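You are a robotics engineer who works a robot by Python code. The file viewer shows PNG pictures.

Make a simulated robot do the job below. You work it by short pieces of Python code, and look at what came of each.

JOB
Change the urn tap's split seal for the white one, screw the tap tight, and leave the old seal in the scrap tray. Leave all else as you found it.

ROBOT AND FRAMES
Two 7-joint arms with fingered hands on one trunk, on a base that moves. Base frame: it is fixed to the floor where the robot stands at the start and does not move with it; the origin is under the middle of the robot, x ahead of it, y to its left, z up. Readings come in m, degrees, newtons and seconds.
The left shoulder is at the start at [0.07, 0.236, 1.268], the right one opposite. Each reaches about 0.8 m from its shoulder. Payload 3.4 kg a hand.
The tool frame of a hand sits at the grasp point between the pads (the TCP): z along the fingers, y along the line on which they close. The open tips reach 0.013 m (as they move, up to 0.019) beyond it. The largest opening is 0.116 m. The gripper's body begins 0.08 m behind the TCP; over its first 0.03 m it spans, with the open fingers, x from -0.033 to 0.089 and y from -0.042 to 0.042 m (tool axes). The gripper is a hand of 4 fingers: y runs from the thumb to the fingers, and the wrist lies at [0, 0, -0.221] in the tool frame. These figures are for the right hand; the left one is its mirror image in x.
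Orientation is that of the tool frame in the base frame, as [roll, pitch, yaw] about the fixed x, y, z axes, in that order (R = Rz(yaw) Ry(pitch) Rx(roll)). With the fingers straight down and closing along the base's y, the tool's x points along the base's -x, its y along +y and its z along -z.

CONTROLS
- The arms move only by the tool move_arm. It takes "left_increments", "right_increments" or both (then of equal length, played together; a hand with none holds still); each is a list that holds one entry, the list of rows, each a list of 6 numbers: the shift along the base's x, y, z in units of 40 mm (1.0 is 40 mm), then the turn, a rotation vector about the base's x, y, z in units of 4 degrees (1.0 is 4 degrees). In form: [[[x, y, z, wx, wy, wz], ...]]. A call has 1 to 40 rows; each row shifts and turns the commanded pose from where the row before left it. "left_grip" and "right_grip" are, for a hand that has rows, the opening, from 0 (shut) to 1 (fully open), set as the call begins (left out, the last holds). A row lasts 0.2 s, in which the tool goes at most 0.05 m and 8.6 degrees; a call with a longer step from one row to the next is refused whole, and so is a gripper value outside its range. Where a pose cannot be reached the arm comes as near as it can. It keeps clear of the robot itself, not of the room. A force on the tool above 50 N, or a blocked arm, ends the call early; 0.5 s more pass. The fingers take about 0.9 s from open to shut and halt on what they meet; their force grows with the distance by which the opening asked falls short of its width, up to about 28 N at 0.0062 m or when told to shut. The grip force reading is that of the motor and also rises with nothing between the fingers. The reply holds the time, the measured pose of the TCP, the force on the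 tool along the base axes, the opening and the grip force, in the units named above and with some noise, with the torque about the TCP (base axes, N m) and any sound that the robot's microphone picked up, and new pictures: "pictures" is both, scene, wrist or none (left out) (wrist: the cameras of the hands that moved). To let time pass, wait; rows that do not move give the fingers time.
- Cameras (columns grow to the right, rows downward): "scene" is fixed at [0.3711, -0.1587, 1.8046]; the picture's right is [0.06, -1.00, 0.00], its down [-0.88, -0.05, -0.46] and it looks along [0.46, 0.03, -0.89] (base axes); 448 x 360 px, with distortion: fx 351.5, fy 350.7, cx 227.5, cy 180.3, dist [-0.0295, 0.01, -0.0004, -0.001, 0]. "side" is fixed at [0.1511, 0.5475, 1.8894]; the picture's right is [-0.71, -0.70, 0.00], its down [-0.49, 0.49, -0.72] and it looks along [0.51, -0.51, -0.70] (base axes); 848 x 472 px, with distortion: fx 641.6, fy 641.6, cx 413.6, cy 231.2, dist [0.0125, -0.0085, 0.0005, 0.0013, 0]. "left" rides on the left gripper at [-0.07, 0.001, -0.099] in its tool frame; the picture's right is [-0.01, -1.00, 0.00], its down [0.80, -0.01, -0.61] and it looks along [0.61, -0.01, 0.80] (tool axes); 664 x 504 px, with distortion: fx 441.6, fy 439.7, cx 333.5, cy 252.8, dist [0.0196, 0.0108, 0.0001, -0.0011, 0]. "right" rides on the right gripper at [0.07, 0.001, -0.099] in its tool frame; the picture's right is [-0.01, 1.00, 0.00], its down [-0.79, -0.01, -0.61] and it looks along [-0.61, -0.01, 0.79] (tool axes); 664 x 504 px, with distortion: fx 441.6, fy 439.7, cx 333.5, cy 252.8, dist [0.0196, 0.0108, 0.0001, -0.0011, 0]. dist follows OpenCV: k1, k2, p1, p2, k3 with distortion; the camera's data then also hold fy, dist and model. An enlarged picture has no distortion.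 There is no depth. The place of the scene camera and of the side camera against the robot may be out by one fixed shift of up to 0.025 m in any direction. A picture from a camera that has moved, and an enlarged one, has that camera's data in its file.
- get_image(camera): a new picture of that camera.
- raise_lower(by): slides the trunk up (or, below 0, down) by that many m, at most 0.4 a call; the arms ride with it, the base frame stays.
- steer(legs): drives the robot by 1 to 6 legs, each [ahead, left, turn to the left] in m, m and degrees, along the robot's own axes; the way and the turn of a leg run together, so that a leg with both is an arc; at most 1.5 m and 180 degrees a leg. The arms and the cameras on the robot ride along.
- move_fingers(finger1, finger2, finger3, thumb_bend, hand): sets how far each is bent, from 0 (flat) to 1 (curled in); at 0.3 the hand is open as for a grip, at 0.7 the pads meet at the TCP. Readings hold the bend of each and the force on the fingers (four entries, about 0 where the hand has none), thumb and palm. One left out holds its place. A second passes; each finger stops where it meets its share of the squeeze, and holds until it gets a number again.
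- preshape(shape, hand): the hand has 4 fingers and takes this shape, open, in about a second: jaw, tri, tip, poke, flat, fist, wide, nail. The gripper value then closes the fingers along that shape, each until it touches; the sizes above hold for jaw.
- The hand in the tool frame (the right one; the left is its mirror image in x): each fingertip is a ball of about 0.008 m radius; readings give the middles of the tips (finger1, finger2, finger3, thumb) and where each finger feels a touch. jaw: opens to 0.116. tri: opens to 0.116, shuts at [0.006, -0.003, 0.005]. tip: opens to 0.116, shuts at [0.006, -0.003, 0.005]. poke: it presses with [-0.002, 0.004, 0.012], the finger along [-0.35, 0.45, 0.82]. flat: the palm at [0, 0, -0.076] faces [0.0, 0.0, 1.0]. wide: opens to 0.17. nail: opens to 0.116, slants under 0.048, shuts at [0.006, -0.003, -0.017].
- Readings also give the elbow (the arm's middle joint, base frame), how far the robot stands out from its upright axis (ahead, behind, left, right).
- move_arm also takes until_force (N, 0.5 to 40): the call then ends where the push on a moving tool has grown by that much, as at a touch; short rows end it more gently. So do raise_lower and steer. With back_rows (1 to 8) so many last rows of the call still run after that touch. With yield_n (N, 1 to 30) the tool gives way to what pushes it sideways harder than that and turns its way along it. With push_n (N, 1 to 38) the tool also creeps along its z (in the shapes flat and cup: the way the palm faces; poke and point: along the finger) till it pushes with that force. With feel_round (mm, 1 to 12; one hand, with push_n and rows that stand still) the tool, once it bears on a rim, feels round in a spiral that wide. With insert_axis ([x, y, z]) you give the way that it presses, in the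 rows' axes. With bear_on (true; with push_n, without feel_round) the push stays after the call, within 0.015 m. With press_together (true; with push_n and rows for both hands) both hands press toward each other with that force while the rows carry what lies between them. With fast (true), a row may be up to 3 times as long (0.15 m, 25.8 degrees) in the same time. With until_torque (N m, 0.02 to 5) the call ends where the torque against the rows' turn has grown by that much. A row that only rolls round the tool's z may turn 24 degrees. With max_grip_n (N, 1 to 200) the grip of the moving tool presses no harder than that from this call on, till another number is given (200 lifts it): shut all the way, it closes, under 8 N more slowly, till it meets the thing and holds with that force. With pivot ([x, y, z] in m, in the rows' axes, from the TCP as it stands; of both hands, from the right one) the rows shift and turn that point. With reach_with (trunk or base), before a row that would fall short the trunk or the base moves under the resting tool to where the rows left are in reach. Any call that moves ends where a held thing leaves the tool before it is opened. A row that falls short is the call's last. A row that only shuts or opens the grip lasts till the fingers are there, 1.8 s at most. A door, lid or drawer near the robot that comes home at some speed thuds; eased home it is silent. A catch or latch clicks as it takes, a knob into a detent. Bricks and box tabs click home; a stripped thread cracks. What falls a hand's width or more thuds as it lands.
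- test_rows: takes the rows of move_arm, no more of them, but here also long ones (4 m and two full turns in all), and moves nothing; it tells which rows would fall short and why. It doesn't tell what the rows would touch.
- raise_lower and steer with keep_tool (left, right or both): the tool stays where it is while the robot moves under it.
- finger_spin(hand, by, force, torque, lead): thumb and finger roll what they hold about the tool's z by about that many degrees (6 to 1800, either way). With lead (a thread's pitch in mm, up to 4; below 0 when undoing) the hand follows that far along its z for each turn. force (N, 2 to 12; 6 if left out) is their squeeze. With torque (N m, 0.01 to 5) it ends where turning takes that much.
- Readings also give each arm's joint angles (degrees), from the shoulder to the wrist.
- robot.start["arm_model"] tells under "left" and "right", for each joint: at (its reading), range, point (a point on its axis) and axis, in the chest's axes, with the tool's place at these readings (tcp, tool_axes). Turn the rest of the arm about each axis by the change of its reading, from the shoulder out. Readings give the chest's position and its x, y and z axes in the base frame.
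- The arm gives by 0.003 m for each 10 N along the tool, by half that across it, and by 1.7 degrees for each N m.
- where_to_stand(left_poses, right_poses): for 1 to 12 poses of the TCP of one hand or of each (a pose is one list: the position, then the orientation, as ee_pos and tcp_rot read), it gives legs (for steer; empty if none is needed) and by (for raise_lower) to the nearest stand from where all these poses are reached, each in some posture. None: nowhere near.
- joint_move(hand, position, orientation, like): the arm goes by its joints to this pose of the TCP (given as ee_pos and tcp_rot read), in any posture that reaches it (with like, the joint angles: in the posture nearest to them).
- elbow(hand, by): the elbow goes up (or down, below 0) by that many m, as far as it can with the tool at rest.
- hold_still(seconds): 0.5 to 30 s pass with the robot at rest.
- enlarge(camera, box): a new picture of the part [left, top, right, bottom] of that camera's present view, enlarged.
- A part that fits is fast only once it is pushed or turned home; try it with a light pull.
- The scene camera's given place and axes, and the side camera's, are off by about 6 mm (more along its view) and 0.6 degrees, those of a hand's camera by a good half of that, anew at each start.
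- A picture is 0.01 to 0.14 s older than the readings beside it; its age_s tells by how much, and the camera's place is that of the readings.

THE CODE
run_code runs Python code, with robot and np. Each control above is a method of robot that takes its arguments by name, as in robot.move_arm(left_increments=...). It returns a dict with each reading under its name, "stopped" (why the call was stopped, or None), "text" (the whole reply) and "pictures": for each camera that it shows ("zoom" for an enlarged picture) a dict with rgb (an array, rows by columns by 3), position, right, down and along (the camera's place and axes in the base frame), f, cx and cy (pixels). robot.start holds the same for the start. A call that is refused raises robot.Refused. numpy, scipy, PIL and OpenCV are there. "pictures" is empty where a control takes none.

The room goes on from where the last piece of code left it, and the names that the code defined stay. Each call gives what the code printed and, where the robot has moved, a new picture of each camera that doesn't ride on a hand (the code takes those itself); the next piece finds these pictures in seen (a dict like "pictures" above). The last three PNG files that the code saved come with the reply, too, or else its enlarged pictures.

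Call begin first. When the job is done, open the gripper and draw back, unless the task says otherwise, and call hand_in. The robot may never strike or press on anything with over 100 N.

Request:
begin()

```text
The code runs in /workdir/runs/start0.
t: 0.0
left_ee_pos: [0.4679, 0.1069, 1.2255]
left_tcp_rot: [-179.9, -0.1, -180.0]
left_ft_force: [-0.1, 0.2, 0.0]
left_moment: [-0.01, -0.02, 0.01]
left_grip_width: 0.1162
left_grip_force: 0.2
left_shape: jaw
left_bend: [0.3, 0.3, 0.3, 0.3]
left_finger forces: [0.0, 0.0, 0.0, 0.0, 0.1, 0.1]
left_fingertips: [[-0.0187, 0.0662, 0.0054], [0.019, 0.0662, 0.0048], [0.0187, -0.0659, 0.005], [-0.0186, -0.066, 0.0051]]
left_joint angles: [112.6, 30.7, -87.6, 89.2, -70.4, 103.7, -28.6]
left_elbow: [0.2986, 0.3512, 1.3656]
right_ee_pos: [0.3988, -0.2595, 1.1931]
right_tcp_rot: [179.8, -0.1, -179.9]
right_ft_force: [-0.4, 0.0, -0.4]
right_moment: [0.0, -0.03, 0.02]
right_grip_width: 0.1159
right_grip_force: 0.1
right_shape: jaw
right_bend: [0.3, 0.3, 0.3, 0.3]
right_finger forces: [0.1, 0.0, 0.1, 0.0, 0.0, 0.1]
right_fingertips: [[0.0196, 0.0669, 0.0044], [-0.019, 0.0667, 0.005], [-0.0186, -0.0662, 0.0044], [0.0185, -0.066, 0.0052]]
right_joint angles: [-12.0, 136.1, 24.5, 115.7, -46.3, 77.0, 125.8]
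right_elbow: [0.1379, -0.4143, 1.4628]
trunk travel left (down, up): [-0.775, 0.165]
robot x, y, heading: [0.0009, 0.0008, -0.0]
stands out: [0.563, 0.263, 0.415, 0.495]
chest position: [0.0032, -0.0008, 1.2673]
chest axes: [[1.0, 0.0, -0.0025], [0.0, 1.0, 0.0005], [0.0025, -0.0005, 1.0]]
at 0 s; pictures: scene, side
```

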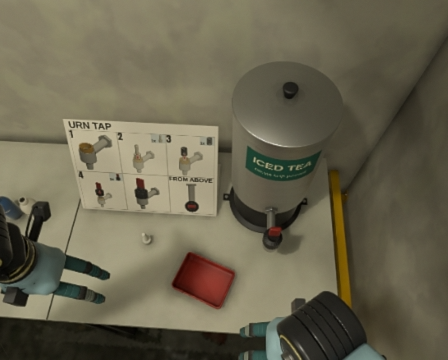

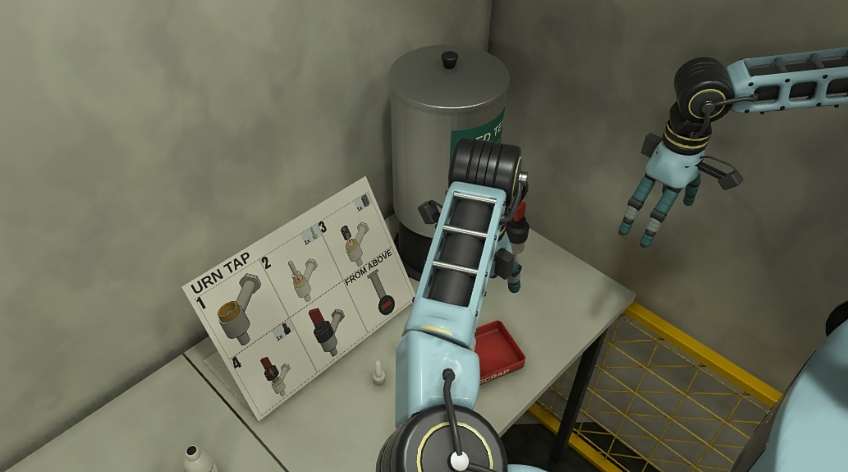

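```python
from PIL import Image
import os
def sv(p,name):
    Image.fromarray(np.asarray(p['rgb']).astype(np.uint8)).save(name)
r=robot.enlarge(camera='side',box=[170,170,430,430]); sv(r['pictures']['zoom'],'a.png')
r=robot.enlarge(camera='scene',box=[55,110,225,225]); sv(r['pictures']['zoom'],'b.png')
r=robot.enlarge(camera='scene',box=[235,190,315,260]); sv(r['pictures']['zoom'],'c.png')
print(r['pictures']['zoom']['rgb'].shape, r.keys())
print(robot.start['arm_model'])
```

```text
(358, 448, 3) dict_keys(['stopped', 'text', '5.08 times; it has an f, cx and cy of its own', 'pictures'])
{'left': {'at': [112.58, 30.67, -87.64, 89.2, -70.4, 103.73, -28.63], 'range': [[-66.0, 170.0], [-23.0, 147.0], [-147.0, 147.0], [2.0, 144.0], [-164.0, 164.0], [-115.0, 115.0], [-172.0, 172.0]], 'point': [[0.0668, 0.1698, 0.0002], [0.0668, 0.2367, 0.0001], [0.1319, 0.2786, 0.0274], [0.2968, 0.3517, 0.0977], [0.3645, 0.2839, 0.1304], [0.4606, 0.108, 0.18], [0.4608, 0.108, 0.125]], 'axis': [[0.0, -1.0, 0.0005], [-0.3864, 0.0005, 0.9223], [-0.7933, -0.5103, -0.3321], [0.4054, -0.0359, -0.9134], [-0.4653, 0.852, -0.24], [0.8773, 0.48, 0.0032], [-0.0041, 0.0008, 1.0]], 'slides': [False, False, False, False, False, False, False], 'tcp': [0.4615, 0.1079, -0.0415], 'tool_axes': [[-1.0, -0.0009, -0.0041], [-0.0009, 1.0, -0.0008], [0.0041, -0.0008, -1.0]]}, 'right': {'at': [-11.98, 136.07, 24.49, 115.67, -46.25, 77.03, 125.77], 'range': [[-66.0, 170.0], [-23.0, 147.0], [-147.0, 147.0], [2.0, 144.0], [-164.0, 164.0], [-115.0, 115.0], [-172.0, 172.0]], 'point': [[0.0668, -0.1686, 0.0003], [0.0668, -0.2355, 0.0004], [0.0789, -0.2924, 0.0582], [0.1344, -0.4166, 0.196], [0.2269, -0.3755, 0.194], [0.3904, -0.2579, 0.1485], [0.3907, -0.2579, 0.0935]], 'axis': [[0.0, -1.0, 0.0005], [-0.9787, 0.0001, 0.2051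], [0.1477, -0.6934, 0.7052], [-0.2761, 0.6558, 0.7027], [0.792, 0.5695, -0.2202], [-0.5843, 0.8115, -0.0029], [0.0052, 0.0002, -1.0]], 'slides': [False, False, False, False, False, False, False], 'tcp': [0.3915, -0.2579, -0.0729], 'tool_axes': [[-1.0, 0.0002, -0.0052], [0.0002, 1.0, 0.0002], [0.0052, 0.0002, -1.0]]}}
at 0 s; pictures: a.png, b.png, c.png
```

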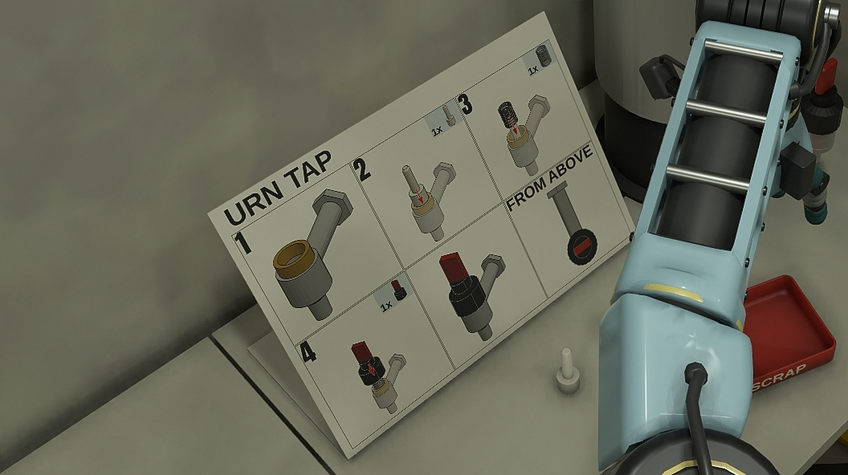

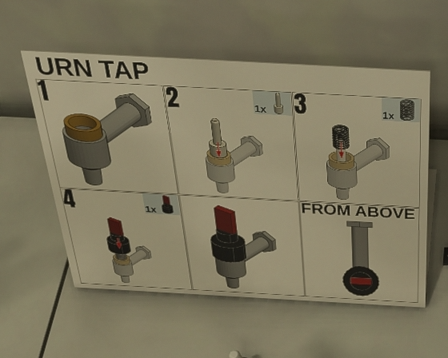

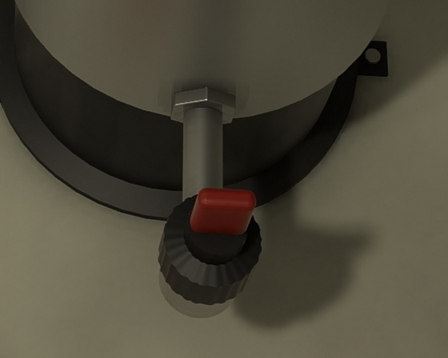

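```python
r=robot.enlarge(camera='side',box=[280,185,390,290]); sv(r['pictures']['zoom'],'a.png')
r=robot.enlarge(camera='side',box=[200,280,370,420]); sv(r['pictures']['zoom'],'b.png')
L=robot.get_image(camera='left')['pictures']['left']; R=robot.get_image(camera='right')['pictures']['right']
Image.fromarray(np.hstack([L['rgb'],R['rgb']]).astype(np.uint8)).save('c.png')
print({k:v for k,v in L.items() if k!='rgb'})
print({k:v for k,v in robot.start.items() if k not in('pictures','arm_model','text')})
```

```text
{'position': array([0.5362, 0.1071, 1.3235]), 'right': array([ 0.0101, -1.    , -0.0011]), 'down': array([-0.7944, -0.0086,  0.6072]), 'along': array([-0.6072, -0.0053, -0.7945]), 'f': 441.6, 'cx': 333.5, 'cy': 252.8, 'fy': 439.7, 'dist': array([ 0.0196,  0.0108,  0.0001, -0.0011,  0.    ]), 'model': 'radial', 'age_s': 0.045}
{'stopped': None, 't': 0.0, 'left_ee_pos': [0.4679, 0.1069, 1.2255], 'left_tcp_rot': [-179.9, -0.1, -180.0], 'left_ft_force': [-0.1, 0.2, 0.0], 'left_moment': [-0.01, -0.02, 0.01], 'left_grip_width': 0.1162, 'left_grip_force': 0.2, 'left_shape': 'jaw', 'left_bend': [0.3, 0.3, 0.3, 0.3], 'left_finger forces': [0.0, 0.0, 0.0, 0.0, 0.1, 0.1], 'left_fingertips': [[-0.0187, 0.0662, 0.0054], [0.019, 0.0662, 0.0048], [0.0187, -0.0659, 0.005], [-0.0186, -0.066, 0.0051]], 'left_joint angles': [112.6, 30.7, -87.6, 89.2, -70.4, 103.7, -28.6], 'left_elbow': [0.2986, 0.3512, 1.3656], 'right_ee_pos': [0.3988, -0.2595, 1.1931], 'right_tcp_rot': [179.8, -0.1, -179.9], 'right_ft_force': [-0.4, 0.0, -0.4], 'right_moment': [0.0, -0.03, 0.02], 'right_grip_width': 0.1159, 'right_grip_force': 0.1, 'right_shape': 'jaw', 'right_bend': [0.3, 0.3, 0.3, 0.3], 'right_finger forces': [0.1, 0.0, 0.1, 0.0, 0.0, 0.1], 'right_fingertips': [[0.0196, 0.0669, 0.0044], [-0.019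, 0.0667, 0.005], [-0.0186, -0.0662, 0.0044], [0.0185, -0.066, 0.0052]], 'right_joint angles': [-12.0, 136.1, 24.5, 115.7, -46.3, 77.0, 125.8], 'right_elbow': [0.1379, -0.4143, 1.4628], 'trunk travel left (down, up)': [-0.775, 0.165], 'robot x, y, heading': [0.0009, 0.0008, -0.0], 'stands out': [0.563, 0.263, 0.415, 0.495], 'chest position': [0.0032, -0.0008, 1.2673], 'chest axes': [[1.0, 0.0, -0.0025], [0.0, 1.0, 0.0005], [0.0025, -0.0005, 1.0]]}
at 0 s; pictures: a.png, b.png, c.png
```

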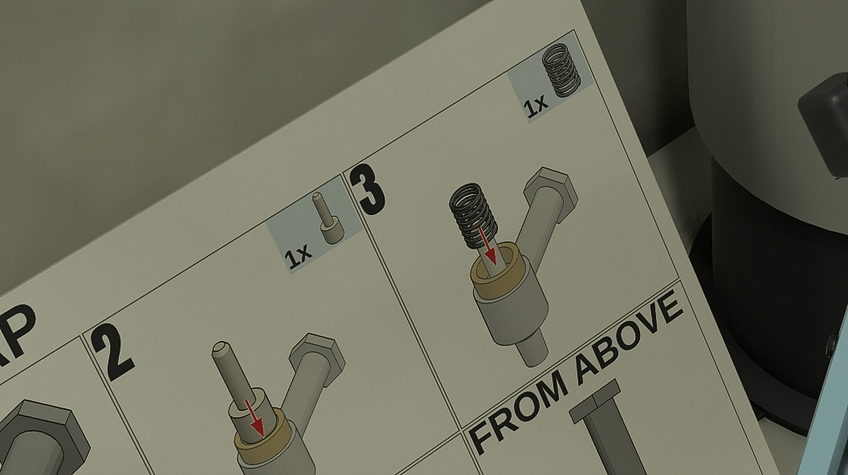

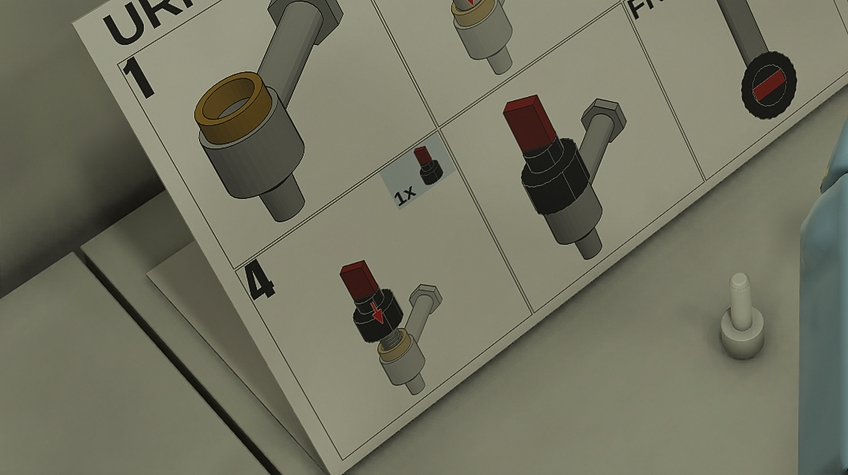

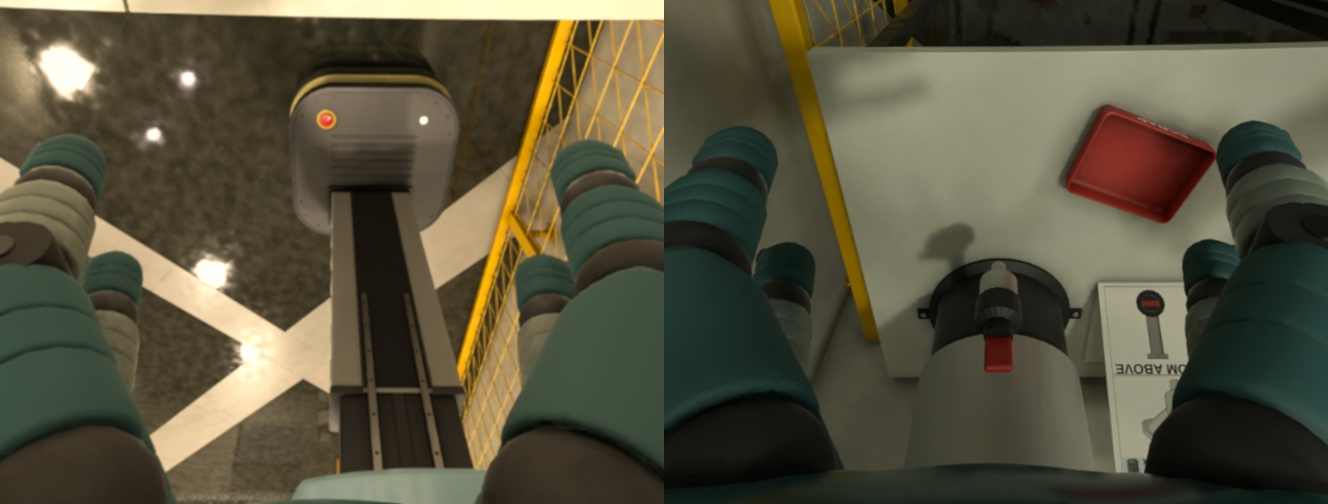

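```python
import cv2
from scipy.spatial.transform import Rotation as Rot
np.set_printoptions(precision=4,suppress=True,linewidth=150)
def K_(p): return np.array([[p['f'],0,p['cx']],[0,p.get('fy',p['f']),p['cy']],[0,0,1.]])
def D_(p): return np.array(p['dist'],float) if p.get('dist') is not None else np.zeros(5)
def ray(p,u,v):
    x=cv2.undistortPoints(np.array([[[u,v]]],float),K_(p),D_(p))[0,0]
    d=np.array(p['right'])*x[0]+np.array(p['down'])*x[1]+np.array(p['along'])
    return np.array(p['position'],float),d/np.linalg.norm(d)
def proj(p,X):
    X=np.atleast_2d(np.array(X,float))-np.array(p['position'])
    c=np.stack([X@np.array(p['right']),X@np.array(p['down']),X@np.array(p['along'])],1)
    return cv2.projectPoints(c,np.zeros(3),np.zeros(3),K_(p),D_(p))[0][:,0,:].squeeze()
def tri(obs):
    A=np.zeros((3,3));b=np.zeros(3);rs=[ray(*o) for o in obs]
    for o,d in rs:
        M=np.eye(3)-np.outer(d,d);A+=M;b+=M@o
    X=np.linalg.solve(A,b)
    return X,[round(float(np.linalg.norm(np.cross(X-o,d))),4) for o,d in rs]
def onz(p,u,v,z):
    o,d=ray(p,u,v);return o+d*(z-o[2])/d[2]
def img(c): return robot.get_image(camera=c)['pictures'][c]
def zoom(c,box): return robot.enlarge(camera=c,box=[int(x) for x in box])['pictures']['zoom']
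SC=img('scene');SD=img('side');R0=img('right')
z1=zoom('right',[270,240,400,390]); sv(z1,'a.png')
z2=zoom('side',[470,180,560,260]); sv(z2,'b.png')
z3=zoom('scene',[120,215,250,320]); sv(z3,'c.png')
print({k:v for k,v in z1.items() if k!='rgb'},z1['rgb'].shape)
print('handle top',tri([(SC,275,228),(SD,521,203),(R0,335,370)]))
print('seal base',tri([(SC,147,240),(SD,379,379)]))
print('table corner',tri([(SD,635,293),(R0,142,48)]))
```

```text
{'position': array([ 0.3267, -0.2585,  1.2928]), 'right': array([0.0085, 1.    , 0.0019]), 'down': array([ 0.7963, -0.008 ,  0.6049]), 'along': array([ 0.6049, -0.0036, -0.7963]), 'f': 1481.6, 'cx': 326.8, 'cy': 43.1, 'age_s': 0.038} (504, 664, 3)
handle top (array([ 0.6521, -0.257 ,  1.0518]), [0.0072, 0.0128, 0.0098])
seal base (array([0.6854, 0.0983, 0.8091]), [0.0056, 0.0056])
table corner (array([ 0.4447, -0.4539,  0.8009]), [0.0108, 0.0108])
at 0 s; pictures: a.png, b.png, c.png
```

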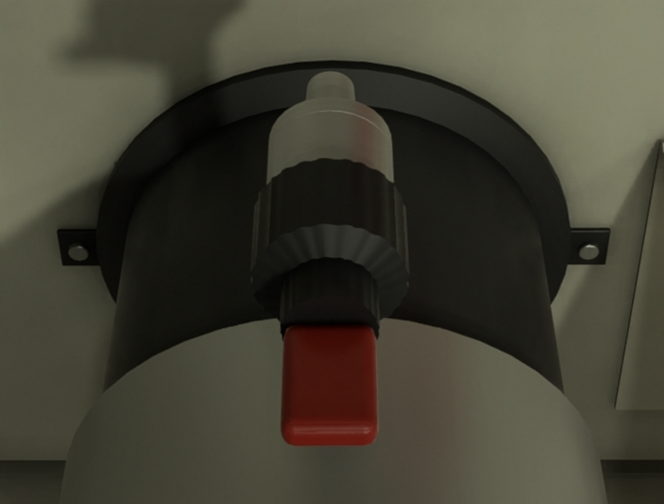

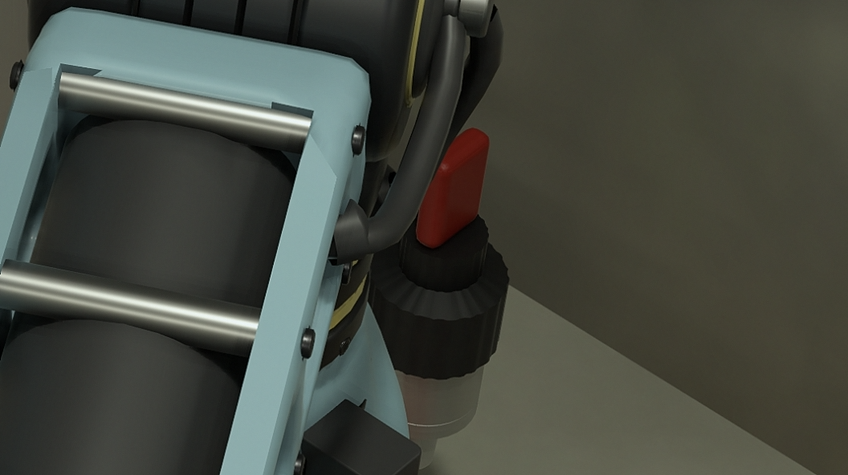

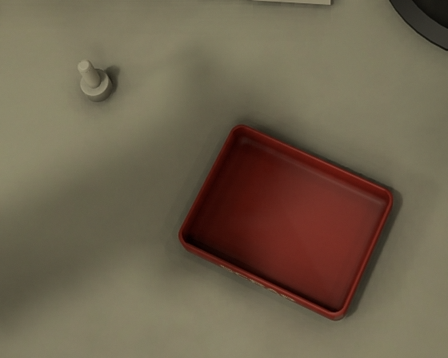

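```python
S={'last':robot.start}
def upd(r):
    if 'right_ee_pos' in r or 'left_ee_pos' in r:
        d=dict(S['last']); d.update({k:v for k,v in r.items() if k!='pictures'}); S['last']=d
    return r
def pos(h): return np.array(S['last'][h+'_ee_pos'],float)
def rot(h): return Rot.from_euler('xyz',S['last'][h+'_tcp_rot'],degrees=True)
def rep(h,r=None):
    d=S['last']
    print(h,'pos',d[h+'_ee_pos'],'rot',d[h+'_tcp_rot'],'F',d[h+'_ft_force'],'M',d[h+'_moment'],'w',d[h+'_grip_width'],'gf',d[h+'_grip_force'],'| stop',d.get('stopped'))
def mkrows(dp,rv,step=0.03,astep=6,n=None):
    dp=np.array(dp,float);rv=np.array(rv,float)
    if n is None: n=int(max(1,np.ceil(np.linalg.norm(dp)/step),np.ceil(np.linalg.norm(rv)/astep)))
    return [list(map(float,np.r_[dp/n/0.04,rv/n/4]))]*n
def rows(h,rw,grip=None,**k):
    a={h+'_increments':[rw]}
    if grip is not None: a[h+'_grip']=float(grip)
    a.update(k); return upd(robot.move_arm(**a))
def rel(h,dp=(0,0,0),rv=(0,0,0),grip=None,step=0.03,astep=6,n=None,still=0,**k):
    rw=mkrows(dp,rv,step,astep,n)+[[0.]*6]*still
    r=None
    for i in range(0,len(rw),40):
        r=rows(h,rw[i:i+40],grip,**k)
        if r['stopped']: print('STOPPED',r['stopped']);break
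    return r
def delta(h,p,R):
    dp=np.zeros(3) if p is None else np.array(p,float)-pos(h)
    rv=np.zeros(3) if R is None else (R*rot(h).inv()).as_rotvec(degrees=True)
    return dp,rv
def goto(h,p=None,R=None,**k):
    dp,rv=delta(h,p,R); return rel(h,dp,rv,**k)
def test(h,p=None,R=None):
    dp,rv=delta(h,p,R); return robot.test_rows(**{h+'_increments':[mkrows(dp,rv)[:40]]})['text']
DOWN=Rot.from_euler('xyz',[180,0,180],degrees=True)
def Rd(yaw=0,tilt=0):
    # yaw about base z; tilt>0: the fingers point forward (before the yaw)
    return Rot.from_euler('z',yaw,degrees=True)*Rot.from_euler('y',-tilt,degrees=True)*DOWN
print(test('left',[0.35,0.35,1.2255]))
r=goto('left',[0.35,0.35,1.2255]); print(r['text'])
```

```text
every row is in reach
left fingertips at the last pose, as now bent (base frame): [[0.367, 0.416, 1.22], [0.329, 0.416, 1.22], [0.329, 0.284, 1.22], [0.367, 0.284, 1.22]]
t: 3.4
left_ee_pos: [0.3474, 0.35, 1.2242]
left_tcp_rot: [-179.9, -0.1, -180.0]
left_ft_force: [-0.5, 0.3, -0.4]
left_moment: [-0.02, -0.02, 0.0]
left_grip_width: 0.1162
left_grip_force: 0.1
left_shape: jaw
left_bend: [0.3, 0.3, 0.3, 0.3]
left_finger forces: [0.0, 0.1, 0.0, 0.0, 0.0, 0.0]
left_fingertips: [[-0.0187, 0.0662, 0.0054], [0.019, 0.0662, 0.0048], [0.0187, -0.0659, 0.005], [-0.0186, -0.066, 0.0051]]
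left_joint angles: [125.0, 82.3, -92.3, 118.0, -69.2, 115.9, -49.6]
left_elbow: [0.124, 0.5039, 1.3051]
right_ee_pos: [0.3969, -0.2582, 1.1928]
right_tcp_rot: [179.8, -0.2, -179.9]
right_ft_force: [-0.6, -0.3, 0.8]
right_moment: [-0.03, -0.01, 0.03]
right_grip_width: 0.1159
right_grip_force: 0.1
right_shape: jaw
right_bend: [0.3, 0.3, 0.3, 0.3]
right_finger forces: [0.0, 0.1, 0.1, 0.0, 0.1, 0.1]
right_fingertips: [[0.0196, 0.0669, 0.0044], [-0.019, 0.0667, 0.005], [-0.0186, -0.0662, 0.0044], [0.0185, -0.066, 0.0052]]
right_joint angles: [-12.3, 136.2, 24.5, 115.5, -46.2, 76.9, 125.7]
right_elbow: [0.1404, -0.4163, 1.4647]
left joints allow a turn about the tool's z of: [120.0, -220.0]
trunk travel left (down, up): [-0.775, 0.165]
robot x, y, heading: [0.0009, 0.0008, -0.0]
stands out: [0.447, 0.263, 0.568, 0.493]
chest position: [0.0017, 0.0009, 1.27]
chest axes: [[1.0, 0.0, -0.0019], [0.0, 1.0, -0.0004], [0.0019, 0.0004, 1.0]]
at 3 s; pictures: scene, side
```

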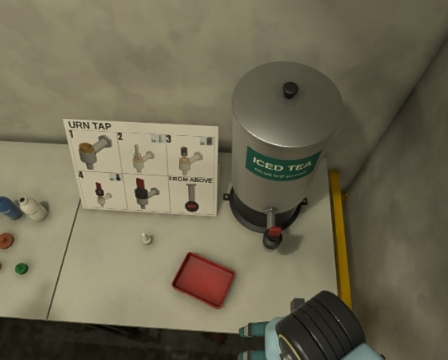

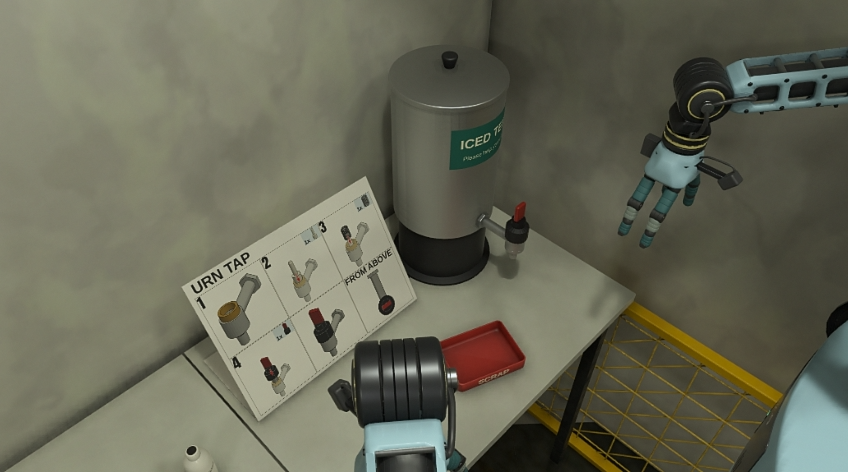

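```python
SD=img('side');SC=img('scene')
sv(zoom('side',[465,190,565,270]),'a.png')
print('knob',tri([(SC,290.5,87),(SD,450,56)]))
# wall corner: planes
def vert_line(obs):
    A=[];b=[]
    for p,u,v in obs:
        o,d=ray(p,u,v);n=np.array([-d[1],d[0]]);n/=np.linalg.norm(n);A.append(n);b.append(n@o[:2])
    return np.linalg.lstsq(np.array(A),np.array(b),rcond=None)[0]
print('corner',vert_line([(SC,440,50),(SD,490,20)]))
print(test('right',[0.52,-0.258,1.13]))
goto('right',[0.52,-0.258,1.13],DOWN,still=2); rep('right'); print(S['last']['right_elbow'],S['last']['right_joint angles'])
V1=img('right'); sv(V1,'b.png')
```

```text
knob (array([ 0.8447, -0.2497,  1.3035]), [0.005, 0.005])
corner [ 1.0527 -0.6221]
every row is in reach
right fingertips at the last pose, as now bent (base frame): [[0.5, -0.193, 1.126], [0.538, -0.193, 1.126], [0.538, -0.325, 1.126], [0.5, -0.325, 1.126]]
right pos [0.5196, -0.2592, 1.1302] rot [179.9, 0.0, -179.9] F [0.5, -1.0, -0.3] M [0.02, -0.01, 0.0] w 0.1159 gf 0.0 | stop None
[0.246, -0.3901, 1.4089] [-45.4, 142.0, 40.2, 88.0, -54.7, 75.6, 120.2]
at 6 s; pictures: scene, side, a.png, b.png
```

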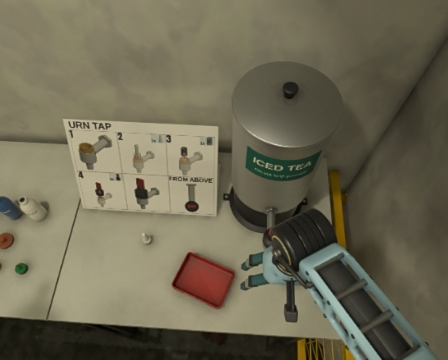

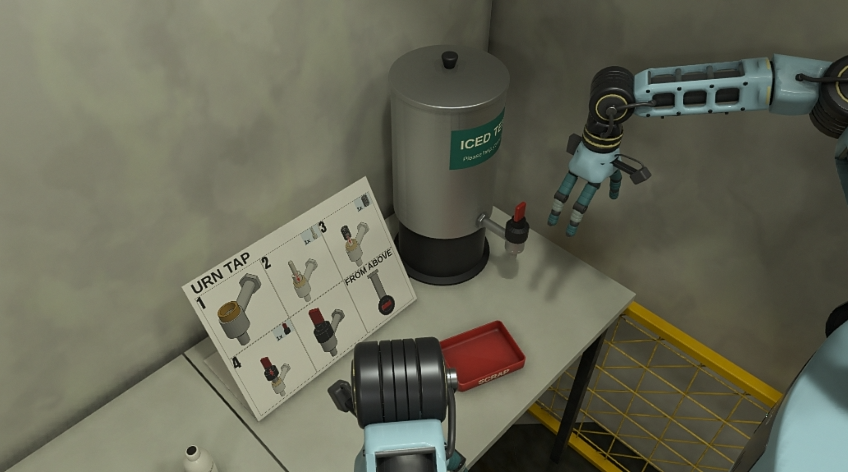

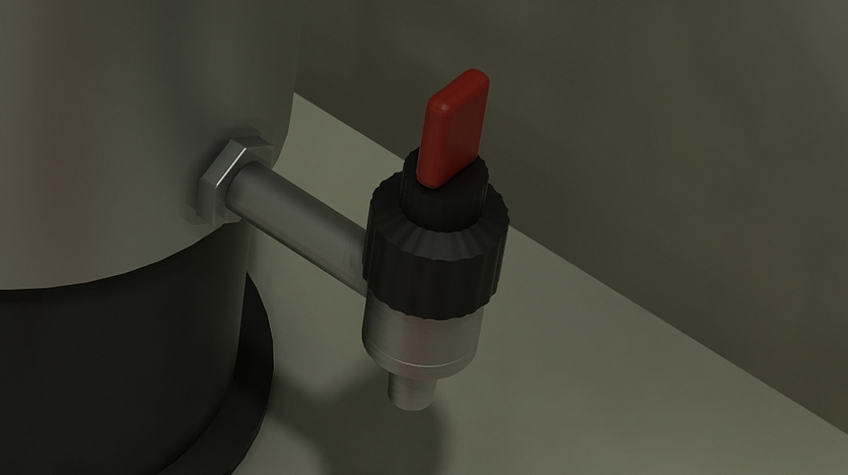

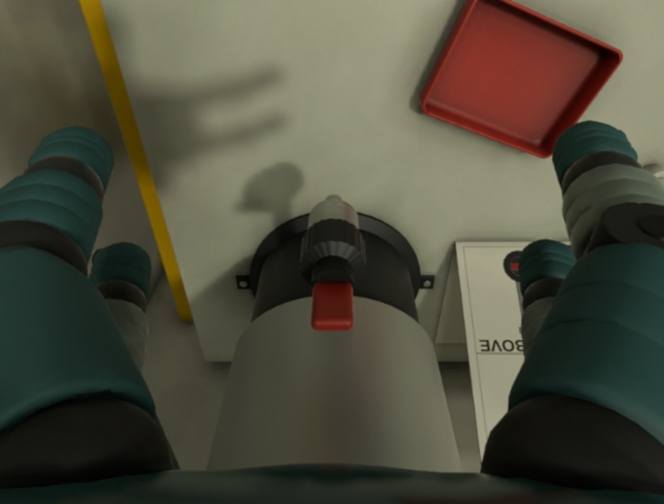

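```python
def look(h,X,half=60):
    p=img(h); u,v=proj(p,X)
    W,H=(664,504) if h in('left','right') else ((848,472) if h=='side' else (448,360))
    hw=half*W/H
    u=min(max(u,hw),W-hw); v=min(max(v,half),H-half)
    return zoom(h,[u-hw,v-half,u+hw,v+half])
TAP=np.array([0.65,-0.258,1.0])
Z1=look('right',TAP,80); sv(Z1,'a.png')
print(test('right',[0.53,-0.15,1.09],Rd(-35,10)))
goto('right',[0.53,-0.15,1.09],Rd(-35,10),still=2); rep('right'); print(S['last']['right_elbow'],S['last']['right_joint angles'])
V2=img('right');Z2=look('right',TAP,90); sv(Z2,'b.png')
print(test('right',[0.53,-0.33,1.07],Rd(25,20)))
for P in ([0.65,-0.257,1.0,180,0,180],):
    print(robot.where_to_stand(right_poses=[[0.65,-0.257,1.0,180,0,180],[0.65,-0.257,1.0,180,0,120],[0.65,-0.257,1.0,180,0,-120],[0.65,-0.257,1.12,180,0,180],[0.57,-0.08,0.84,180,0,180],[0.685,0.098,0.83,180,0,180]])['text'])
```

```text
right hand would fall short: row 7 (row 7: joint 2, 7 at its end (1 is at the shoulder); short by 0.018 m and 6.0 degrees; another posture of the arm reaches the last pose; with reach_with the robot looks for a place from which the rows are in reach)
right fingertips at the last pose, as now bent (base frame): [[0.553, -0.085, 1.082], [0.584, -0.107, 1.089], [0.508, -0.215, 1.089], [0.477, -0.193, 1.083]]
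right pos [0.5278, -0.1662, 1.0972] rot [-179.5, 8.7, 150.0] F [-1.0, -0.4, 0.6] M [0.01, -0.02, 0.01] w 0.1159 gf 0.1 | stop None
[0.2909, -0.3638, 1.3747] [-61.4, 146.6, 61.0, 93.2, -75.6, 76.5, 173.1]
every row is in reach
right fingertips at the last pose, as now bent (base frame): [[0.489, -0.278, 1.059], [0.521, -0.263, 1.072], [0.577, -0.382, 1.072], [0.545, -0.397, 1.059]]
legs: [[0.225, 0.075, 0.0], [0.0, 0.0, 15.0]]
by: 0.0
at 8 s; pictures: scene, side, a.png, b.png
```

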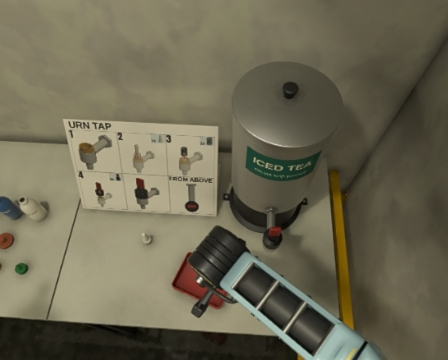

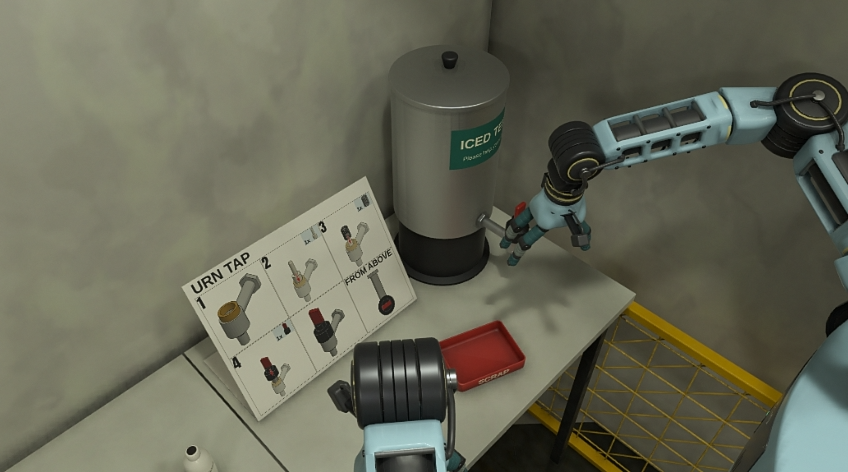

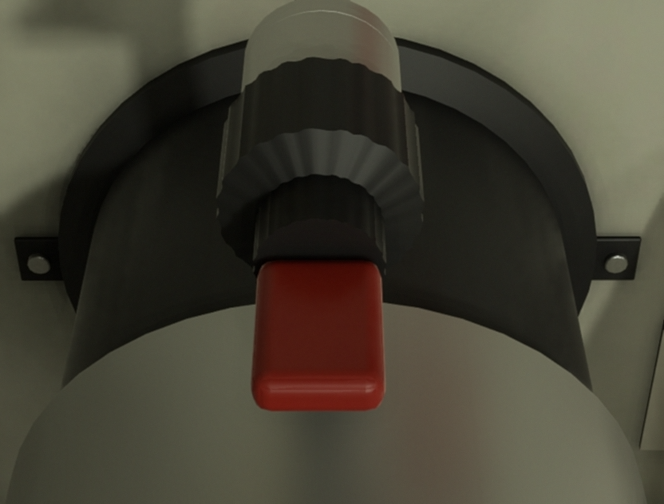

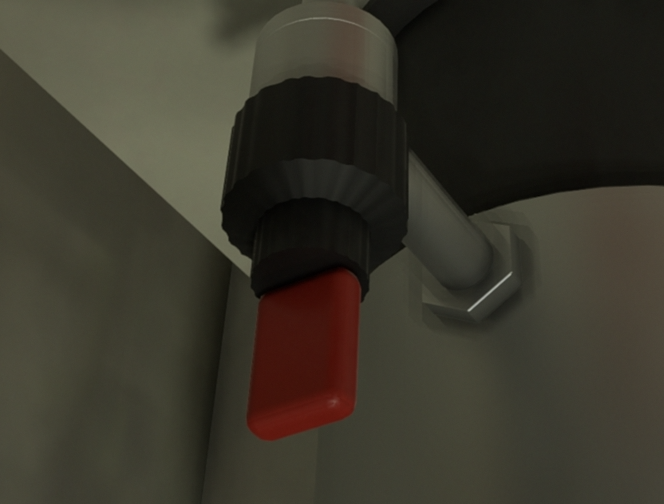

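```python
X,e=tri([(Z1,318,395),(Z2,301,420),(z1,329,437)]);print(X,e)
print('bolts',tri([(Z1,38,263),(z1,77,252)]),tri([(Z1,617,263),(z1,589,251)]))
from PIL import ImageDraw
def circ(c,r,n=60):
    t=np.linspace(0,2*np.pi,n);return np.stack([c[0]+r*np.cos(t),c[1]+r*np.sin(t),c[2]+0*t],1)
def overlay(p,curves,pts=(),name=None,gain=1.6):
    im=Image.fromarray(np.clip(np.asarray(p['rgb'])*gain,0,255).astype(np.uint8));d=ImageDraw.Draw(im)
    cols=['yellow','cyan','lime','magenta','orange','white']
    for i,c in enumerate(curves):
        for q in proj(p,c): d.point([q[0],q[1]],fill=cols[i%6])
    for X in pts:
        u,v=proj(p,X);d.line([u-5,v,u+5,v],fill='red');d.line([u,v-5,u,v+5],fill='red')
    if name: im.save(name)
    return im
def hcat(ims,name):
    W=sum(i.width for i in ims);H=max(i.height for i in ims);o=Image.new('RGB',(W,H));x=0
    for i in ims:o.paste(i,(x,0));x+=i.width
    o.save(name)
# solve circles from front points and widths
for nm,(a,b) in {'neck top':((318,262),(311,272)),'shoulder':((320,129),(315,158)),'skirt':((322,58),(320,76)),'bodybot':((323,10),(325,17))}.items():
    for p,uv in((Z1,a),(Z2,b)):
        o,d=ray(p,*uv); hd=np.linalg.norm(X[:2]-o[:2]); sl=d[2]/np.linalg.norm(d[:2])
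        print(nm,'z for r=.013,.018,.022',[round(o[2]+sl*(hd-r),4) for r in(.013,.018,.022)])
for p,w,z in((Z1,207,1.005),(Z2,187,1.005),(Z1,131,1.02),(Z1,157,.975),(Z1,132,1.055)):
    print(w*((np.r_[X[:2],z]-p['position'])@p['along'])/p['f'])
```

```text
[ 0.6447 -0.2607  1.0467] [0.0006, 0.0009, 0.0012]
bolts (array([ 0.8625, -0.3888,  0.7608]), [0.0007, 0.0007]) (array([ 0.8685, -0.1284,  0.7564]), [0.0002, 0.0002])
neck top z for r=.013,.018,.022 [np.float64(1.0237), np.float64(1.0294), np.float64(1.0339)]
neck top z for r=.013,.018,.022 [np.float64(1.0182), np.float64(1.022), np.float64(1.0251)]
shoulder z for r=.013,.018,.022 [np.float64(0.979), np.float64(0.9859), np.float64(0.9914)]
shoulder z for r=.013,.018,.022 [np.float64(0.9838), np.float64(0.9884), np.float64(0.9921)]
skirt z for r=.013,.018,.022 [np.float64(0.95), np.float64(0.9577), np.float64(0.9639)]
skirt z for r=.013,.018,.022 [np.float64(0.9551), np.float64(0.9604), np.float64(0.9646)]
bodybot z for r=.013,.018,.022 [np.float64(0.9278), np.float64(0.9362), np.float64(0.9428)]
bodybot z for r=.013,.018,.022 [np.float64(0.9319), np.float64(0.9377), np.float64(0.9423)]
0.04419791075508964
0.044275405586761005
0.02684636532044048
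0.036216957569118795
0.02440792308291341
at 8 s; pictures: none, as the robot has not moved
```

```python
for z in(0.05,0.2,0.3): print(z,onz(L,375,48,z),onz(L,375,85,z),onz(L,290,130,z),onz(L,460,130,z))
def ony(p,u,v,y):
    o,d=ray(p,u,v);return o+d*(y-o[1])/d[1]
print('nut',ony(Z2,470,272,-0.2607))
print('tray corners',[tri([(R0,a[0]-664,a[1]),(V1,*b)]) for a,b in(((1216,153),(623,54)),((1064,187),(420,112)),((1170,223),(547,158)))])
goto('right',[0.38,-0.22,1.15],DOWN,still=2); rep('right'); print(S['last']['right_elbow'],S['last']['right_joint angles'])
r=upd(robot.raise_lower(by=0.1)); rep('right')
V=img('right'); sv(V,'a.png')
sv(V2,'b.png')
```

```text
0.05 [ 0.2546 -0.0054  0.05  ] [ 0.1588 -0.012   0.05  ] [0.0251 0.2331 0.05  ] [ 0.0302 -0.2744  0.05  ]
0.2 [0.2878 0.0078 0.2   ] [0.2032 0.0021 0.2   ] [0.0853 0.2182 0.2   ] [ 0.0898 -0.2295  0.2   ]
0.3 [0.3099 0.0166 0.3   ] [0.2329 0.0114 0.3   ] [0.1254 0.2083 0.3   ] [ 0.1295 -0.1995  0.3   ]
nut [ 0.7299 -0.2607  0.9517]
tray corners [(array([0.5555, 0.003 , 0.7964]), [0.0002, 0.0002]), (array([ 0.6181, -0.1689,  0.763 ]), [0.001, 0.001]), (array([ 0.6679, -0.0219,  0.776 ]), [0.0023, 0.0023])]
right pos [0.3834, -0.2218, 1.1503] rot [-180.0, -0.3, -179.5] F [-0.2, 0.0, 0.4] M [0.02, 0.02, 0.01] w 0.1159 gf 0.0 | stop None
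[0.1894, -0.4559, 1.3807] [-40.8, 121.1, 56.1, 122.9, -64.9, 86.2, 145.4]
right pos [0.3816, -0.2206, 1.2494] rot [-179.9, -0.3, -179.7] F [0.8, -0.7, 0.7] M [0.0, -0.01, 0.01] w 0.1159 gf 0.1 | stop None
at 12 s; pictures: scene, side, a.png, b.png
```

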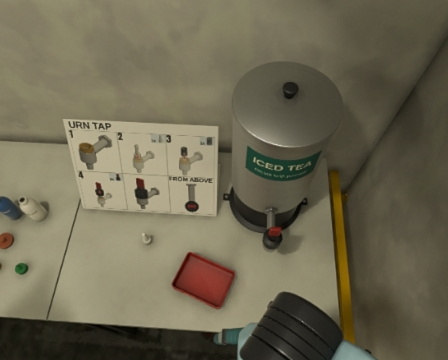

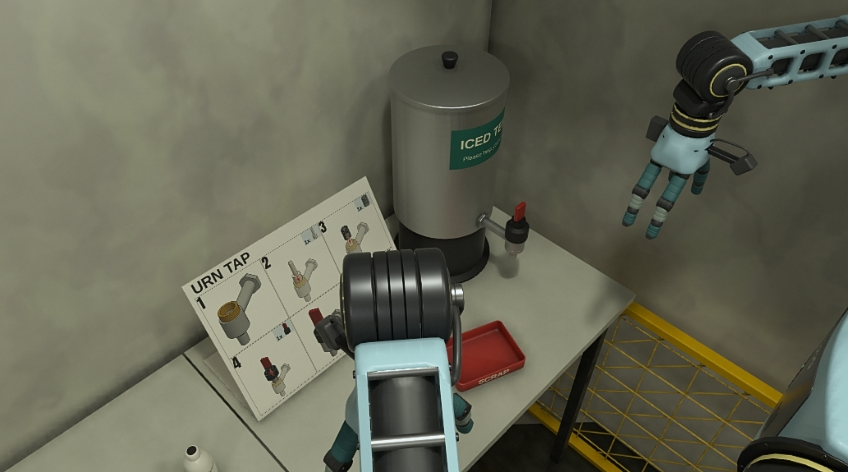

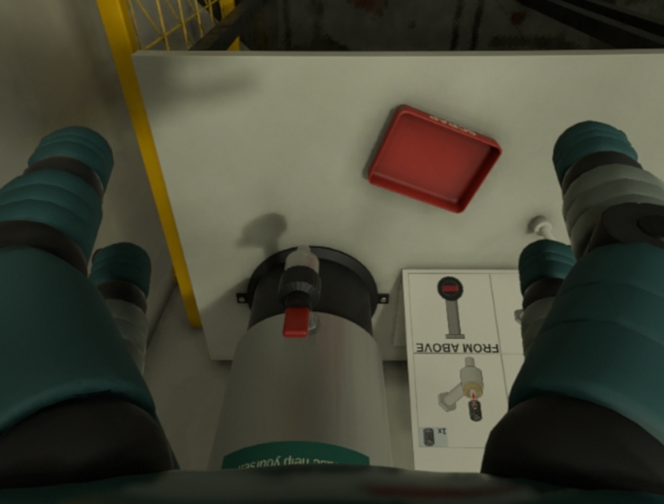

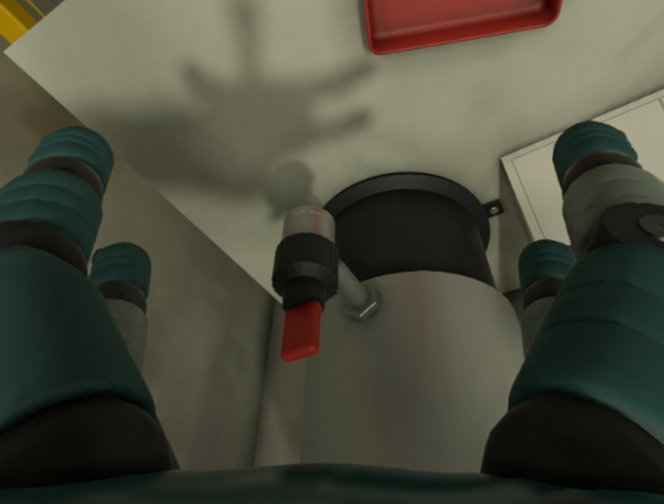

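```python
r=upd(robot.steer(legs=[[0.13,0.07,0]])); print(r['text'])
V=img('right'); sv(V,'a.png')
print(proj(V,X))
```

```text
t: 13.9
left_ee_pos: [0.4754, 0.4209, 1.3235]
left_tcp_rot: [-179.9, -0.1, -179.9]
left_ft_force: [0.7, -0.2, -0.1]
left_moment: [0.01, 0.04, 0.01]
left_grip_width: 0.1162
left_grip_force: 0.1
left_shape: jaw
left_bend: [0.3, 0.3, 0.3, 0.3]
left_finger forces: [0.1, 0.0, 0.1, 0.0, 0.0, 0.0]
left_fingertips: [[-0.0187, 0.0662, 0.0054], [0.019, 0.0662, 0.0048], [0.0187, -0.0659, 0.005], [-0.0186, -0.066, 0.0051]]
left_joint angles: [131.6, 82.1, -99.1, 117.8, -68.7, 115.3, -49.9]
left_elbow: [0.2512, 0.5751, 1.4089]
right_ee_pos: [0.5102, -0.1496, 1.2503]
right_tcp_rot: [179.9, -0.2, -179.6]
right_ft_force: [-0.6, -0.6, 0.2]
right_moment: [0.0, 0.0, 0.01]
right_grip_width: 0.1159
right_grip_force: 0.2
right_shape: jaw
right_bend: [0.3, 0.3, 0.3, 0.3]
right_finger forces: [0.1, 0.0, 0.0, 0.0, 0.0, 0.0]
right_fingertips: [[0.0196, 0.0669, 0.0044], [-0.019, 0.0667, 0.005], [-0.0186, -0.0662, 0.0044], [0.0185, -0.066, 0.0052]]
right_joint angles: [-41.6, 121.0, 57.1, 122.8, -65.0, 86.7, 145.6]
right_elbow: [0.3211, -0.3872, 1.4801]
trunk travel left (down, up): [-0.874, 0.066]
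robot x, y, heading: [0.1296, 0.0717, 0.0]
stands out: [0.443, 0.263, 0.568, 0.53]
chest position: [0.1313, 0.0704, 1.3691]
chest axes: [[1.0, 0.0013, -0.0011], [-0.0013, 1.0, -0.0001], [0.0011, 0.0001, 1.0]]
[200.0319 228.0042]
at 14 s; pictures: scene, side, a.png
```

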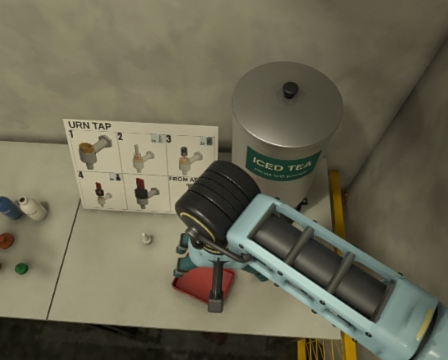

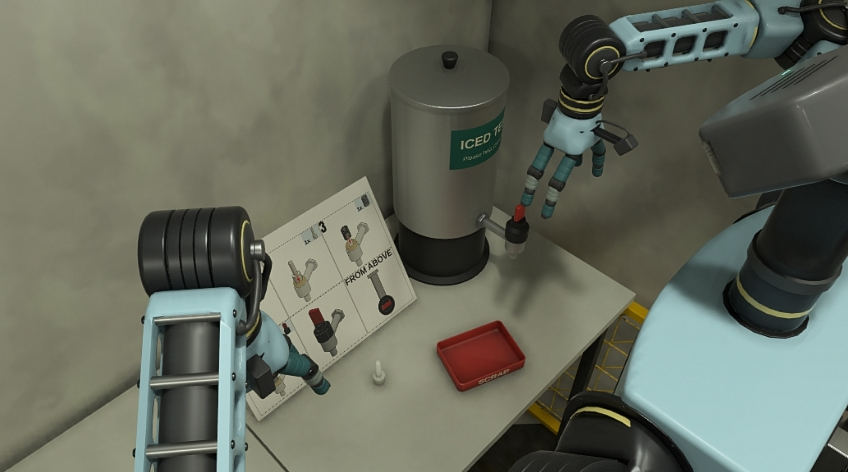

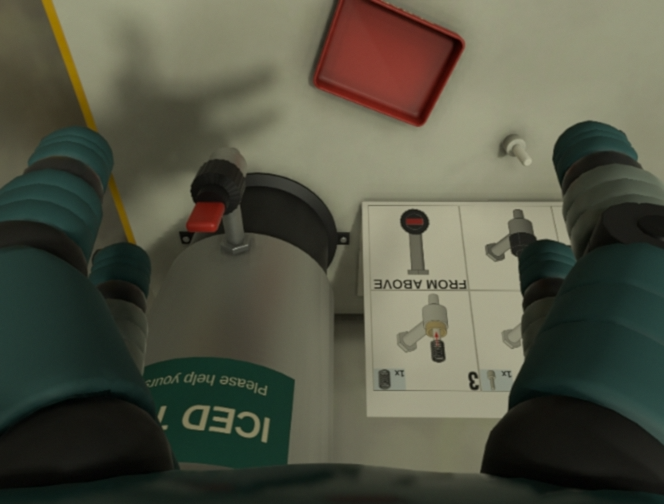

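```python
VIEWS=[]
def grab(h='right'):
    r=upd(robot.hold_still(seconds=0.5)); p=img(h); p['tp']=pos(h); p['tR']=rot(h); return p
def safe_goto(h,p,R=None,**k):
    t=test(h,p,R)
    if not t.startswith('every row'):
        print('NOT RUN',p,t.split('\n')[0]); return None
    return goto(h,p,R,**k)
VIEWS.append(grab())
for p,R in (([0.60,-0.05,1.12],Rd(0,0)),([0.62,-0.10,1.12],Rd(45,0)),([0.60,0.0,1.0],Rd(20,15)),([0.58,0.03,0.98],Rd(0,0))):
    if safe_goto('right',p,R): 
        VIEWS.append(grab()); rep('right'); print(S['last']['right_joint angles'])
hcat([Image.fromarray(v['rgb']) for v in VIEWS[1:3]],'a.png')
hcat([Image.fromarray(v['rgb']) for v in VIEWS[3:]],'b.png')
```

```text
NOT RUN [0.6, -0.05, 1.12] right hand would fall short: row 7 (row 7: joint 1, 2 at its end (1 is at the shoulder); short by 0.014 m and 0.0 degrees; another posture of the arm reaches the last pose; with reach_with the robot looks for a place from which the rows are in reach)
right pos [0.6218, -0.1008, 1.1198] rot [-179.9, -0.3, -134.8] F [-0.2, -0.2, -0.6] M [-0.01, -0.01, 0.02] w 0.1159 gf 0.0 | stop None
[-65.1, 144.4, 53.4, 97.5, -71.5, 67.5, 96.6]
NOT RUN [0.6, 0.0, 1.0] right hand would fall short: row 2, 3, 4, 5, 6 (row 2: joint 1, 2 at its end (1 is at the shoulder); short by 0.014 m and 2.0 degrees; another posture of the arm reaches the last pose; with reach_with the robot looks for a place from which the rows are in reach)
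NOT RUN [0.58, 0.03, 0.98] right hand would fall short: row 2, 3, 4, 5, 6, 7, 8 (row 2: joint 1, 2 at its end (1 is at the shoulder); short by 0.026 m and 6.0 degrees; another posture of the arm reaches the last pose; with reach_with the robot looks for a place from which the rows are in reach)
Traceback (most recent call last):
  File "code10", line 15, in <module>
    hcat([Image.fromarray(v['rgb']) for v in VIEWS[3:]],'b.png')
    ~~~~^^^^^^^^^^^^^^^^^^^^^^^^^^^^^^^^^^^^^^^^^^^^^^^^^^^^^^^^
  File "code7", line 17, in hcat
    W=sum(i.width for i in ims);H=max(i.height for i in ims);o=Image.new('RGB',(W,H));x=0
                                  ~~~^^^^^^^^^^^^^^^^^^^^^^^
ValueError: max() iterable argument is empty
at 17 s; pictures: scene, side, a.png
```

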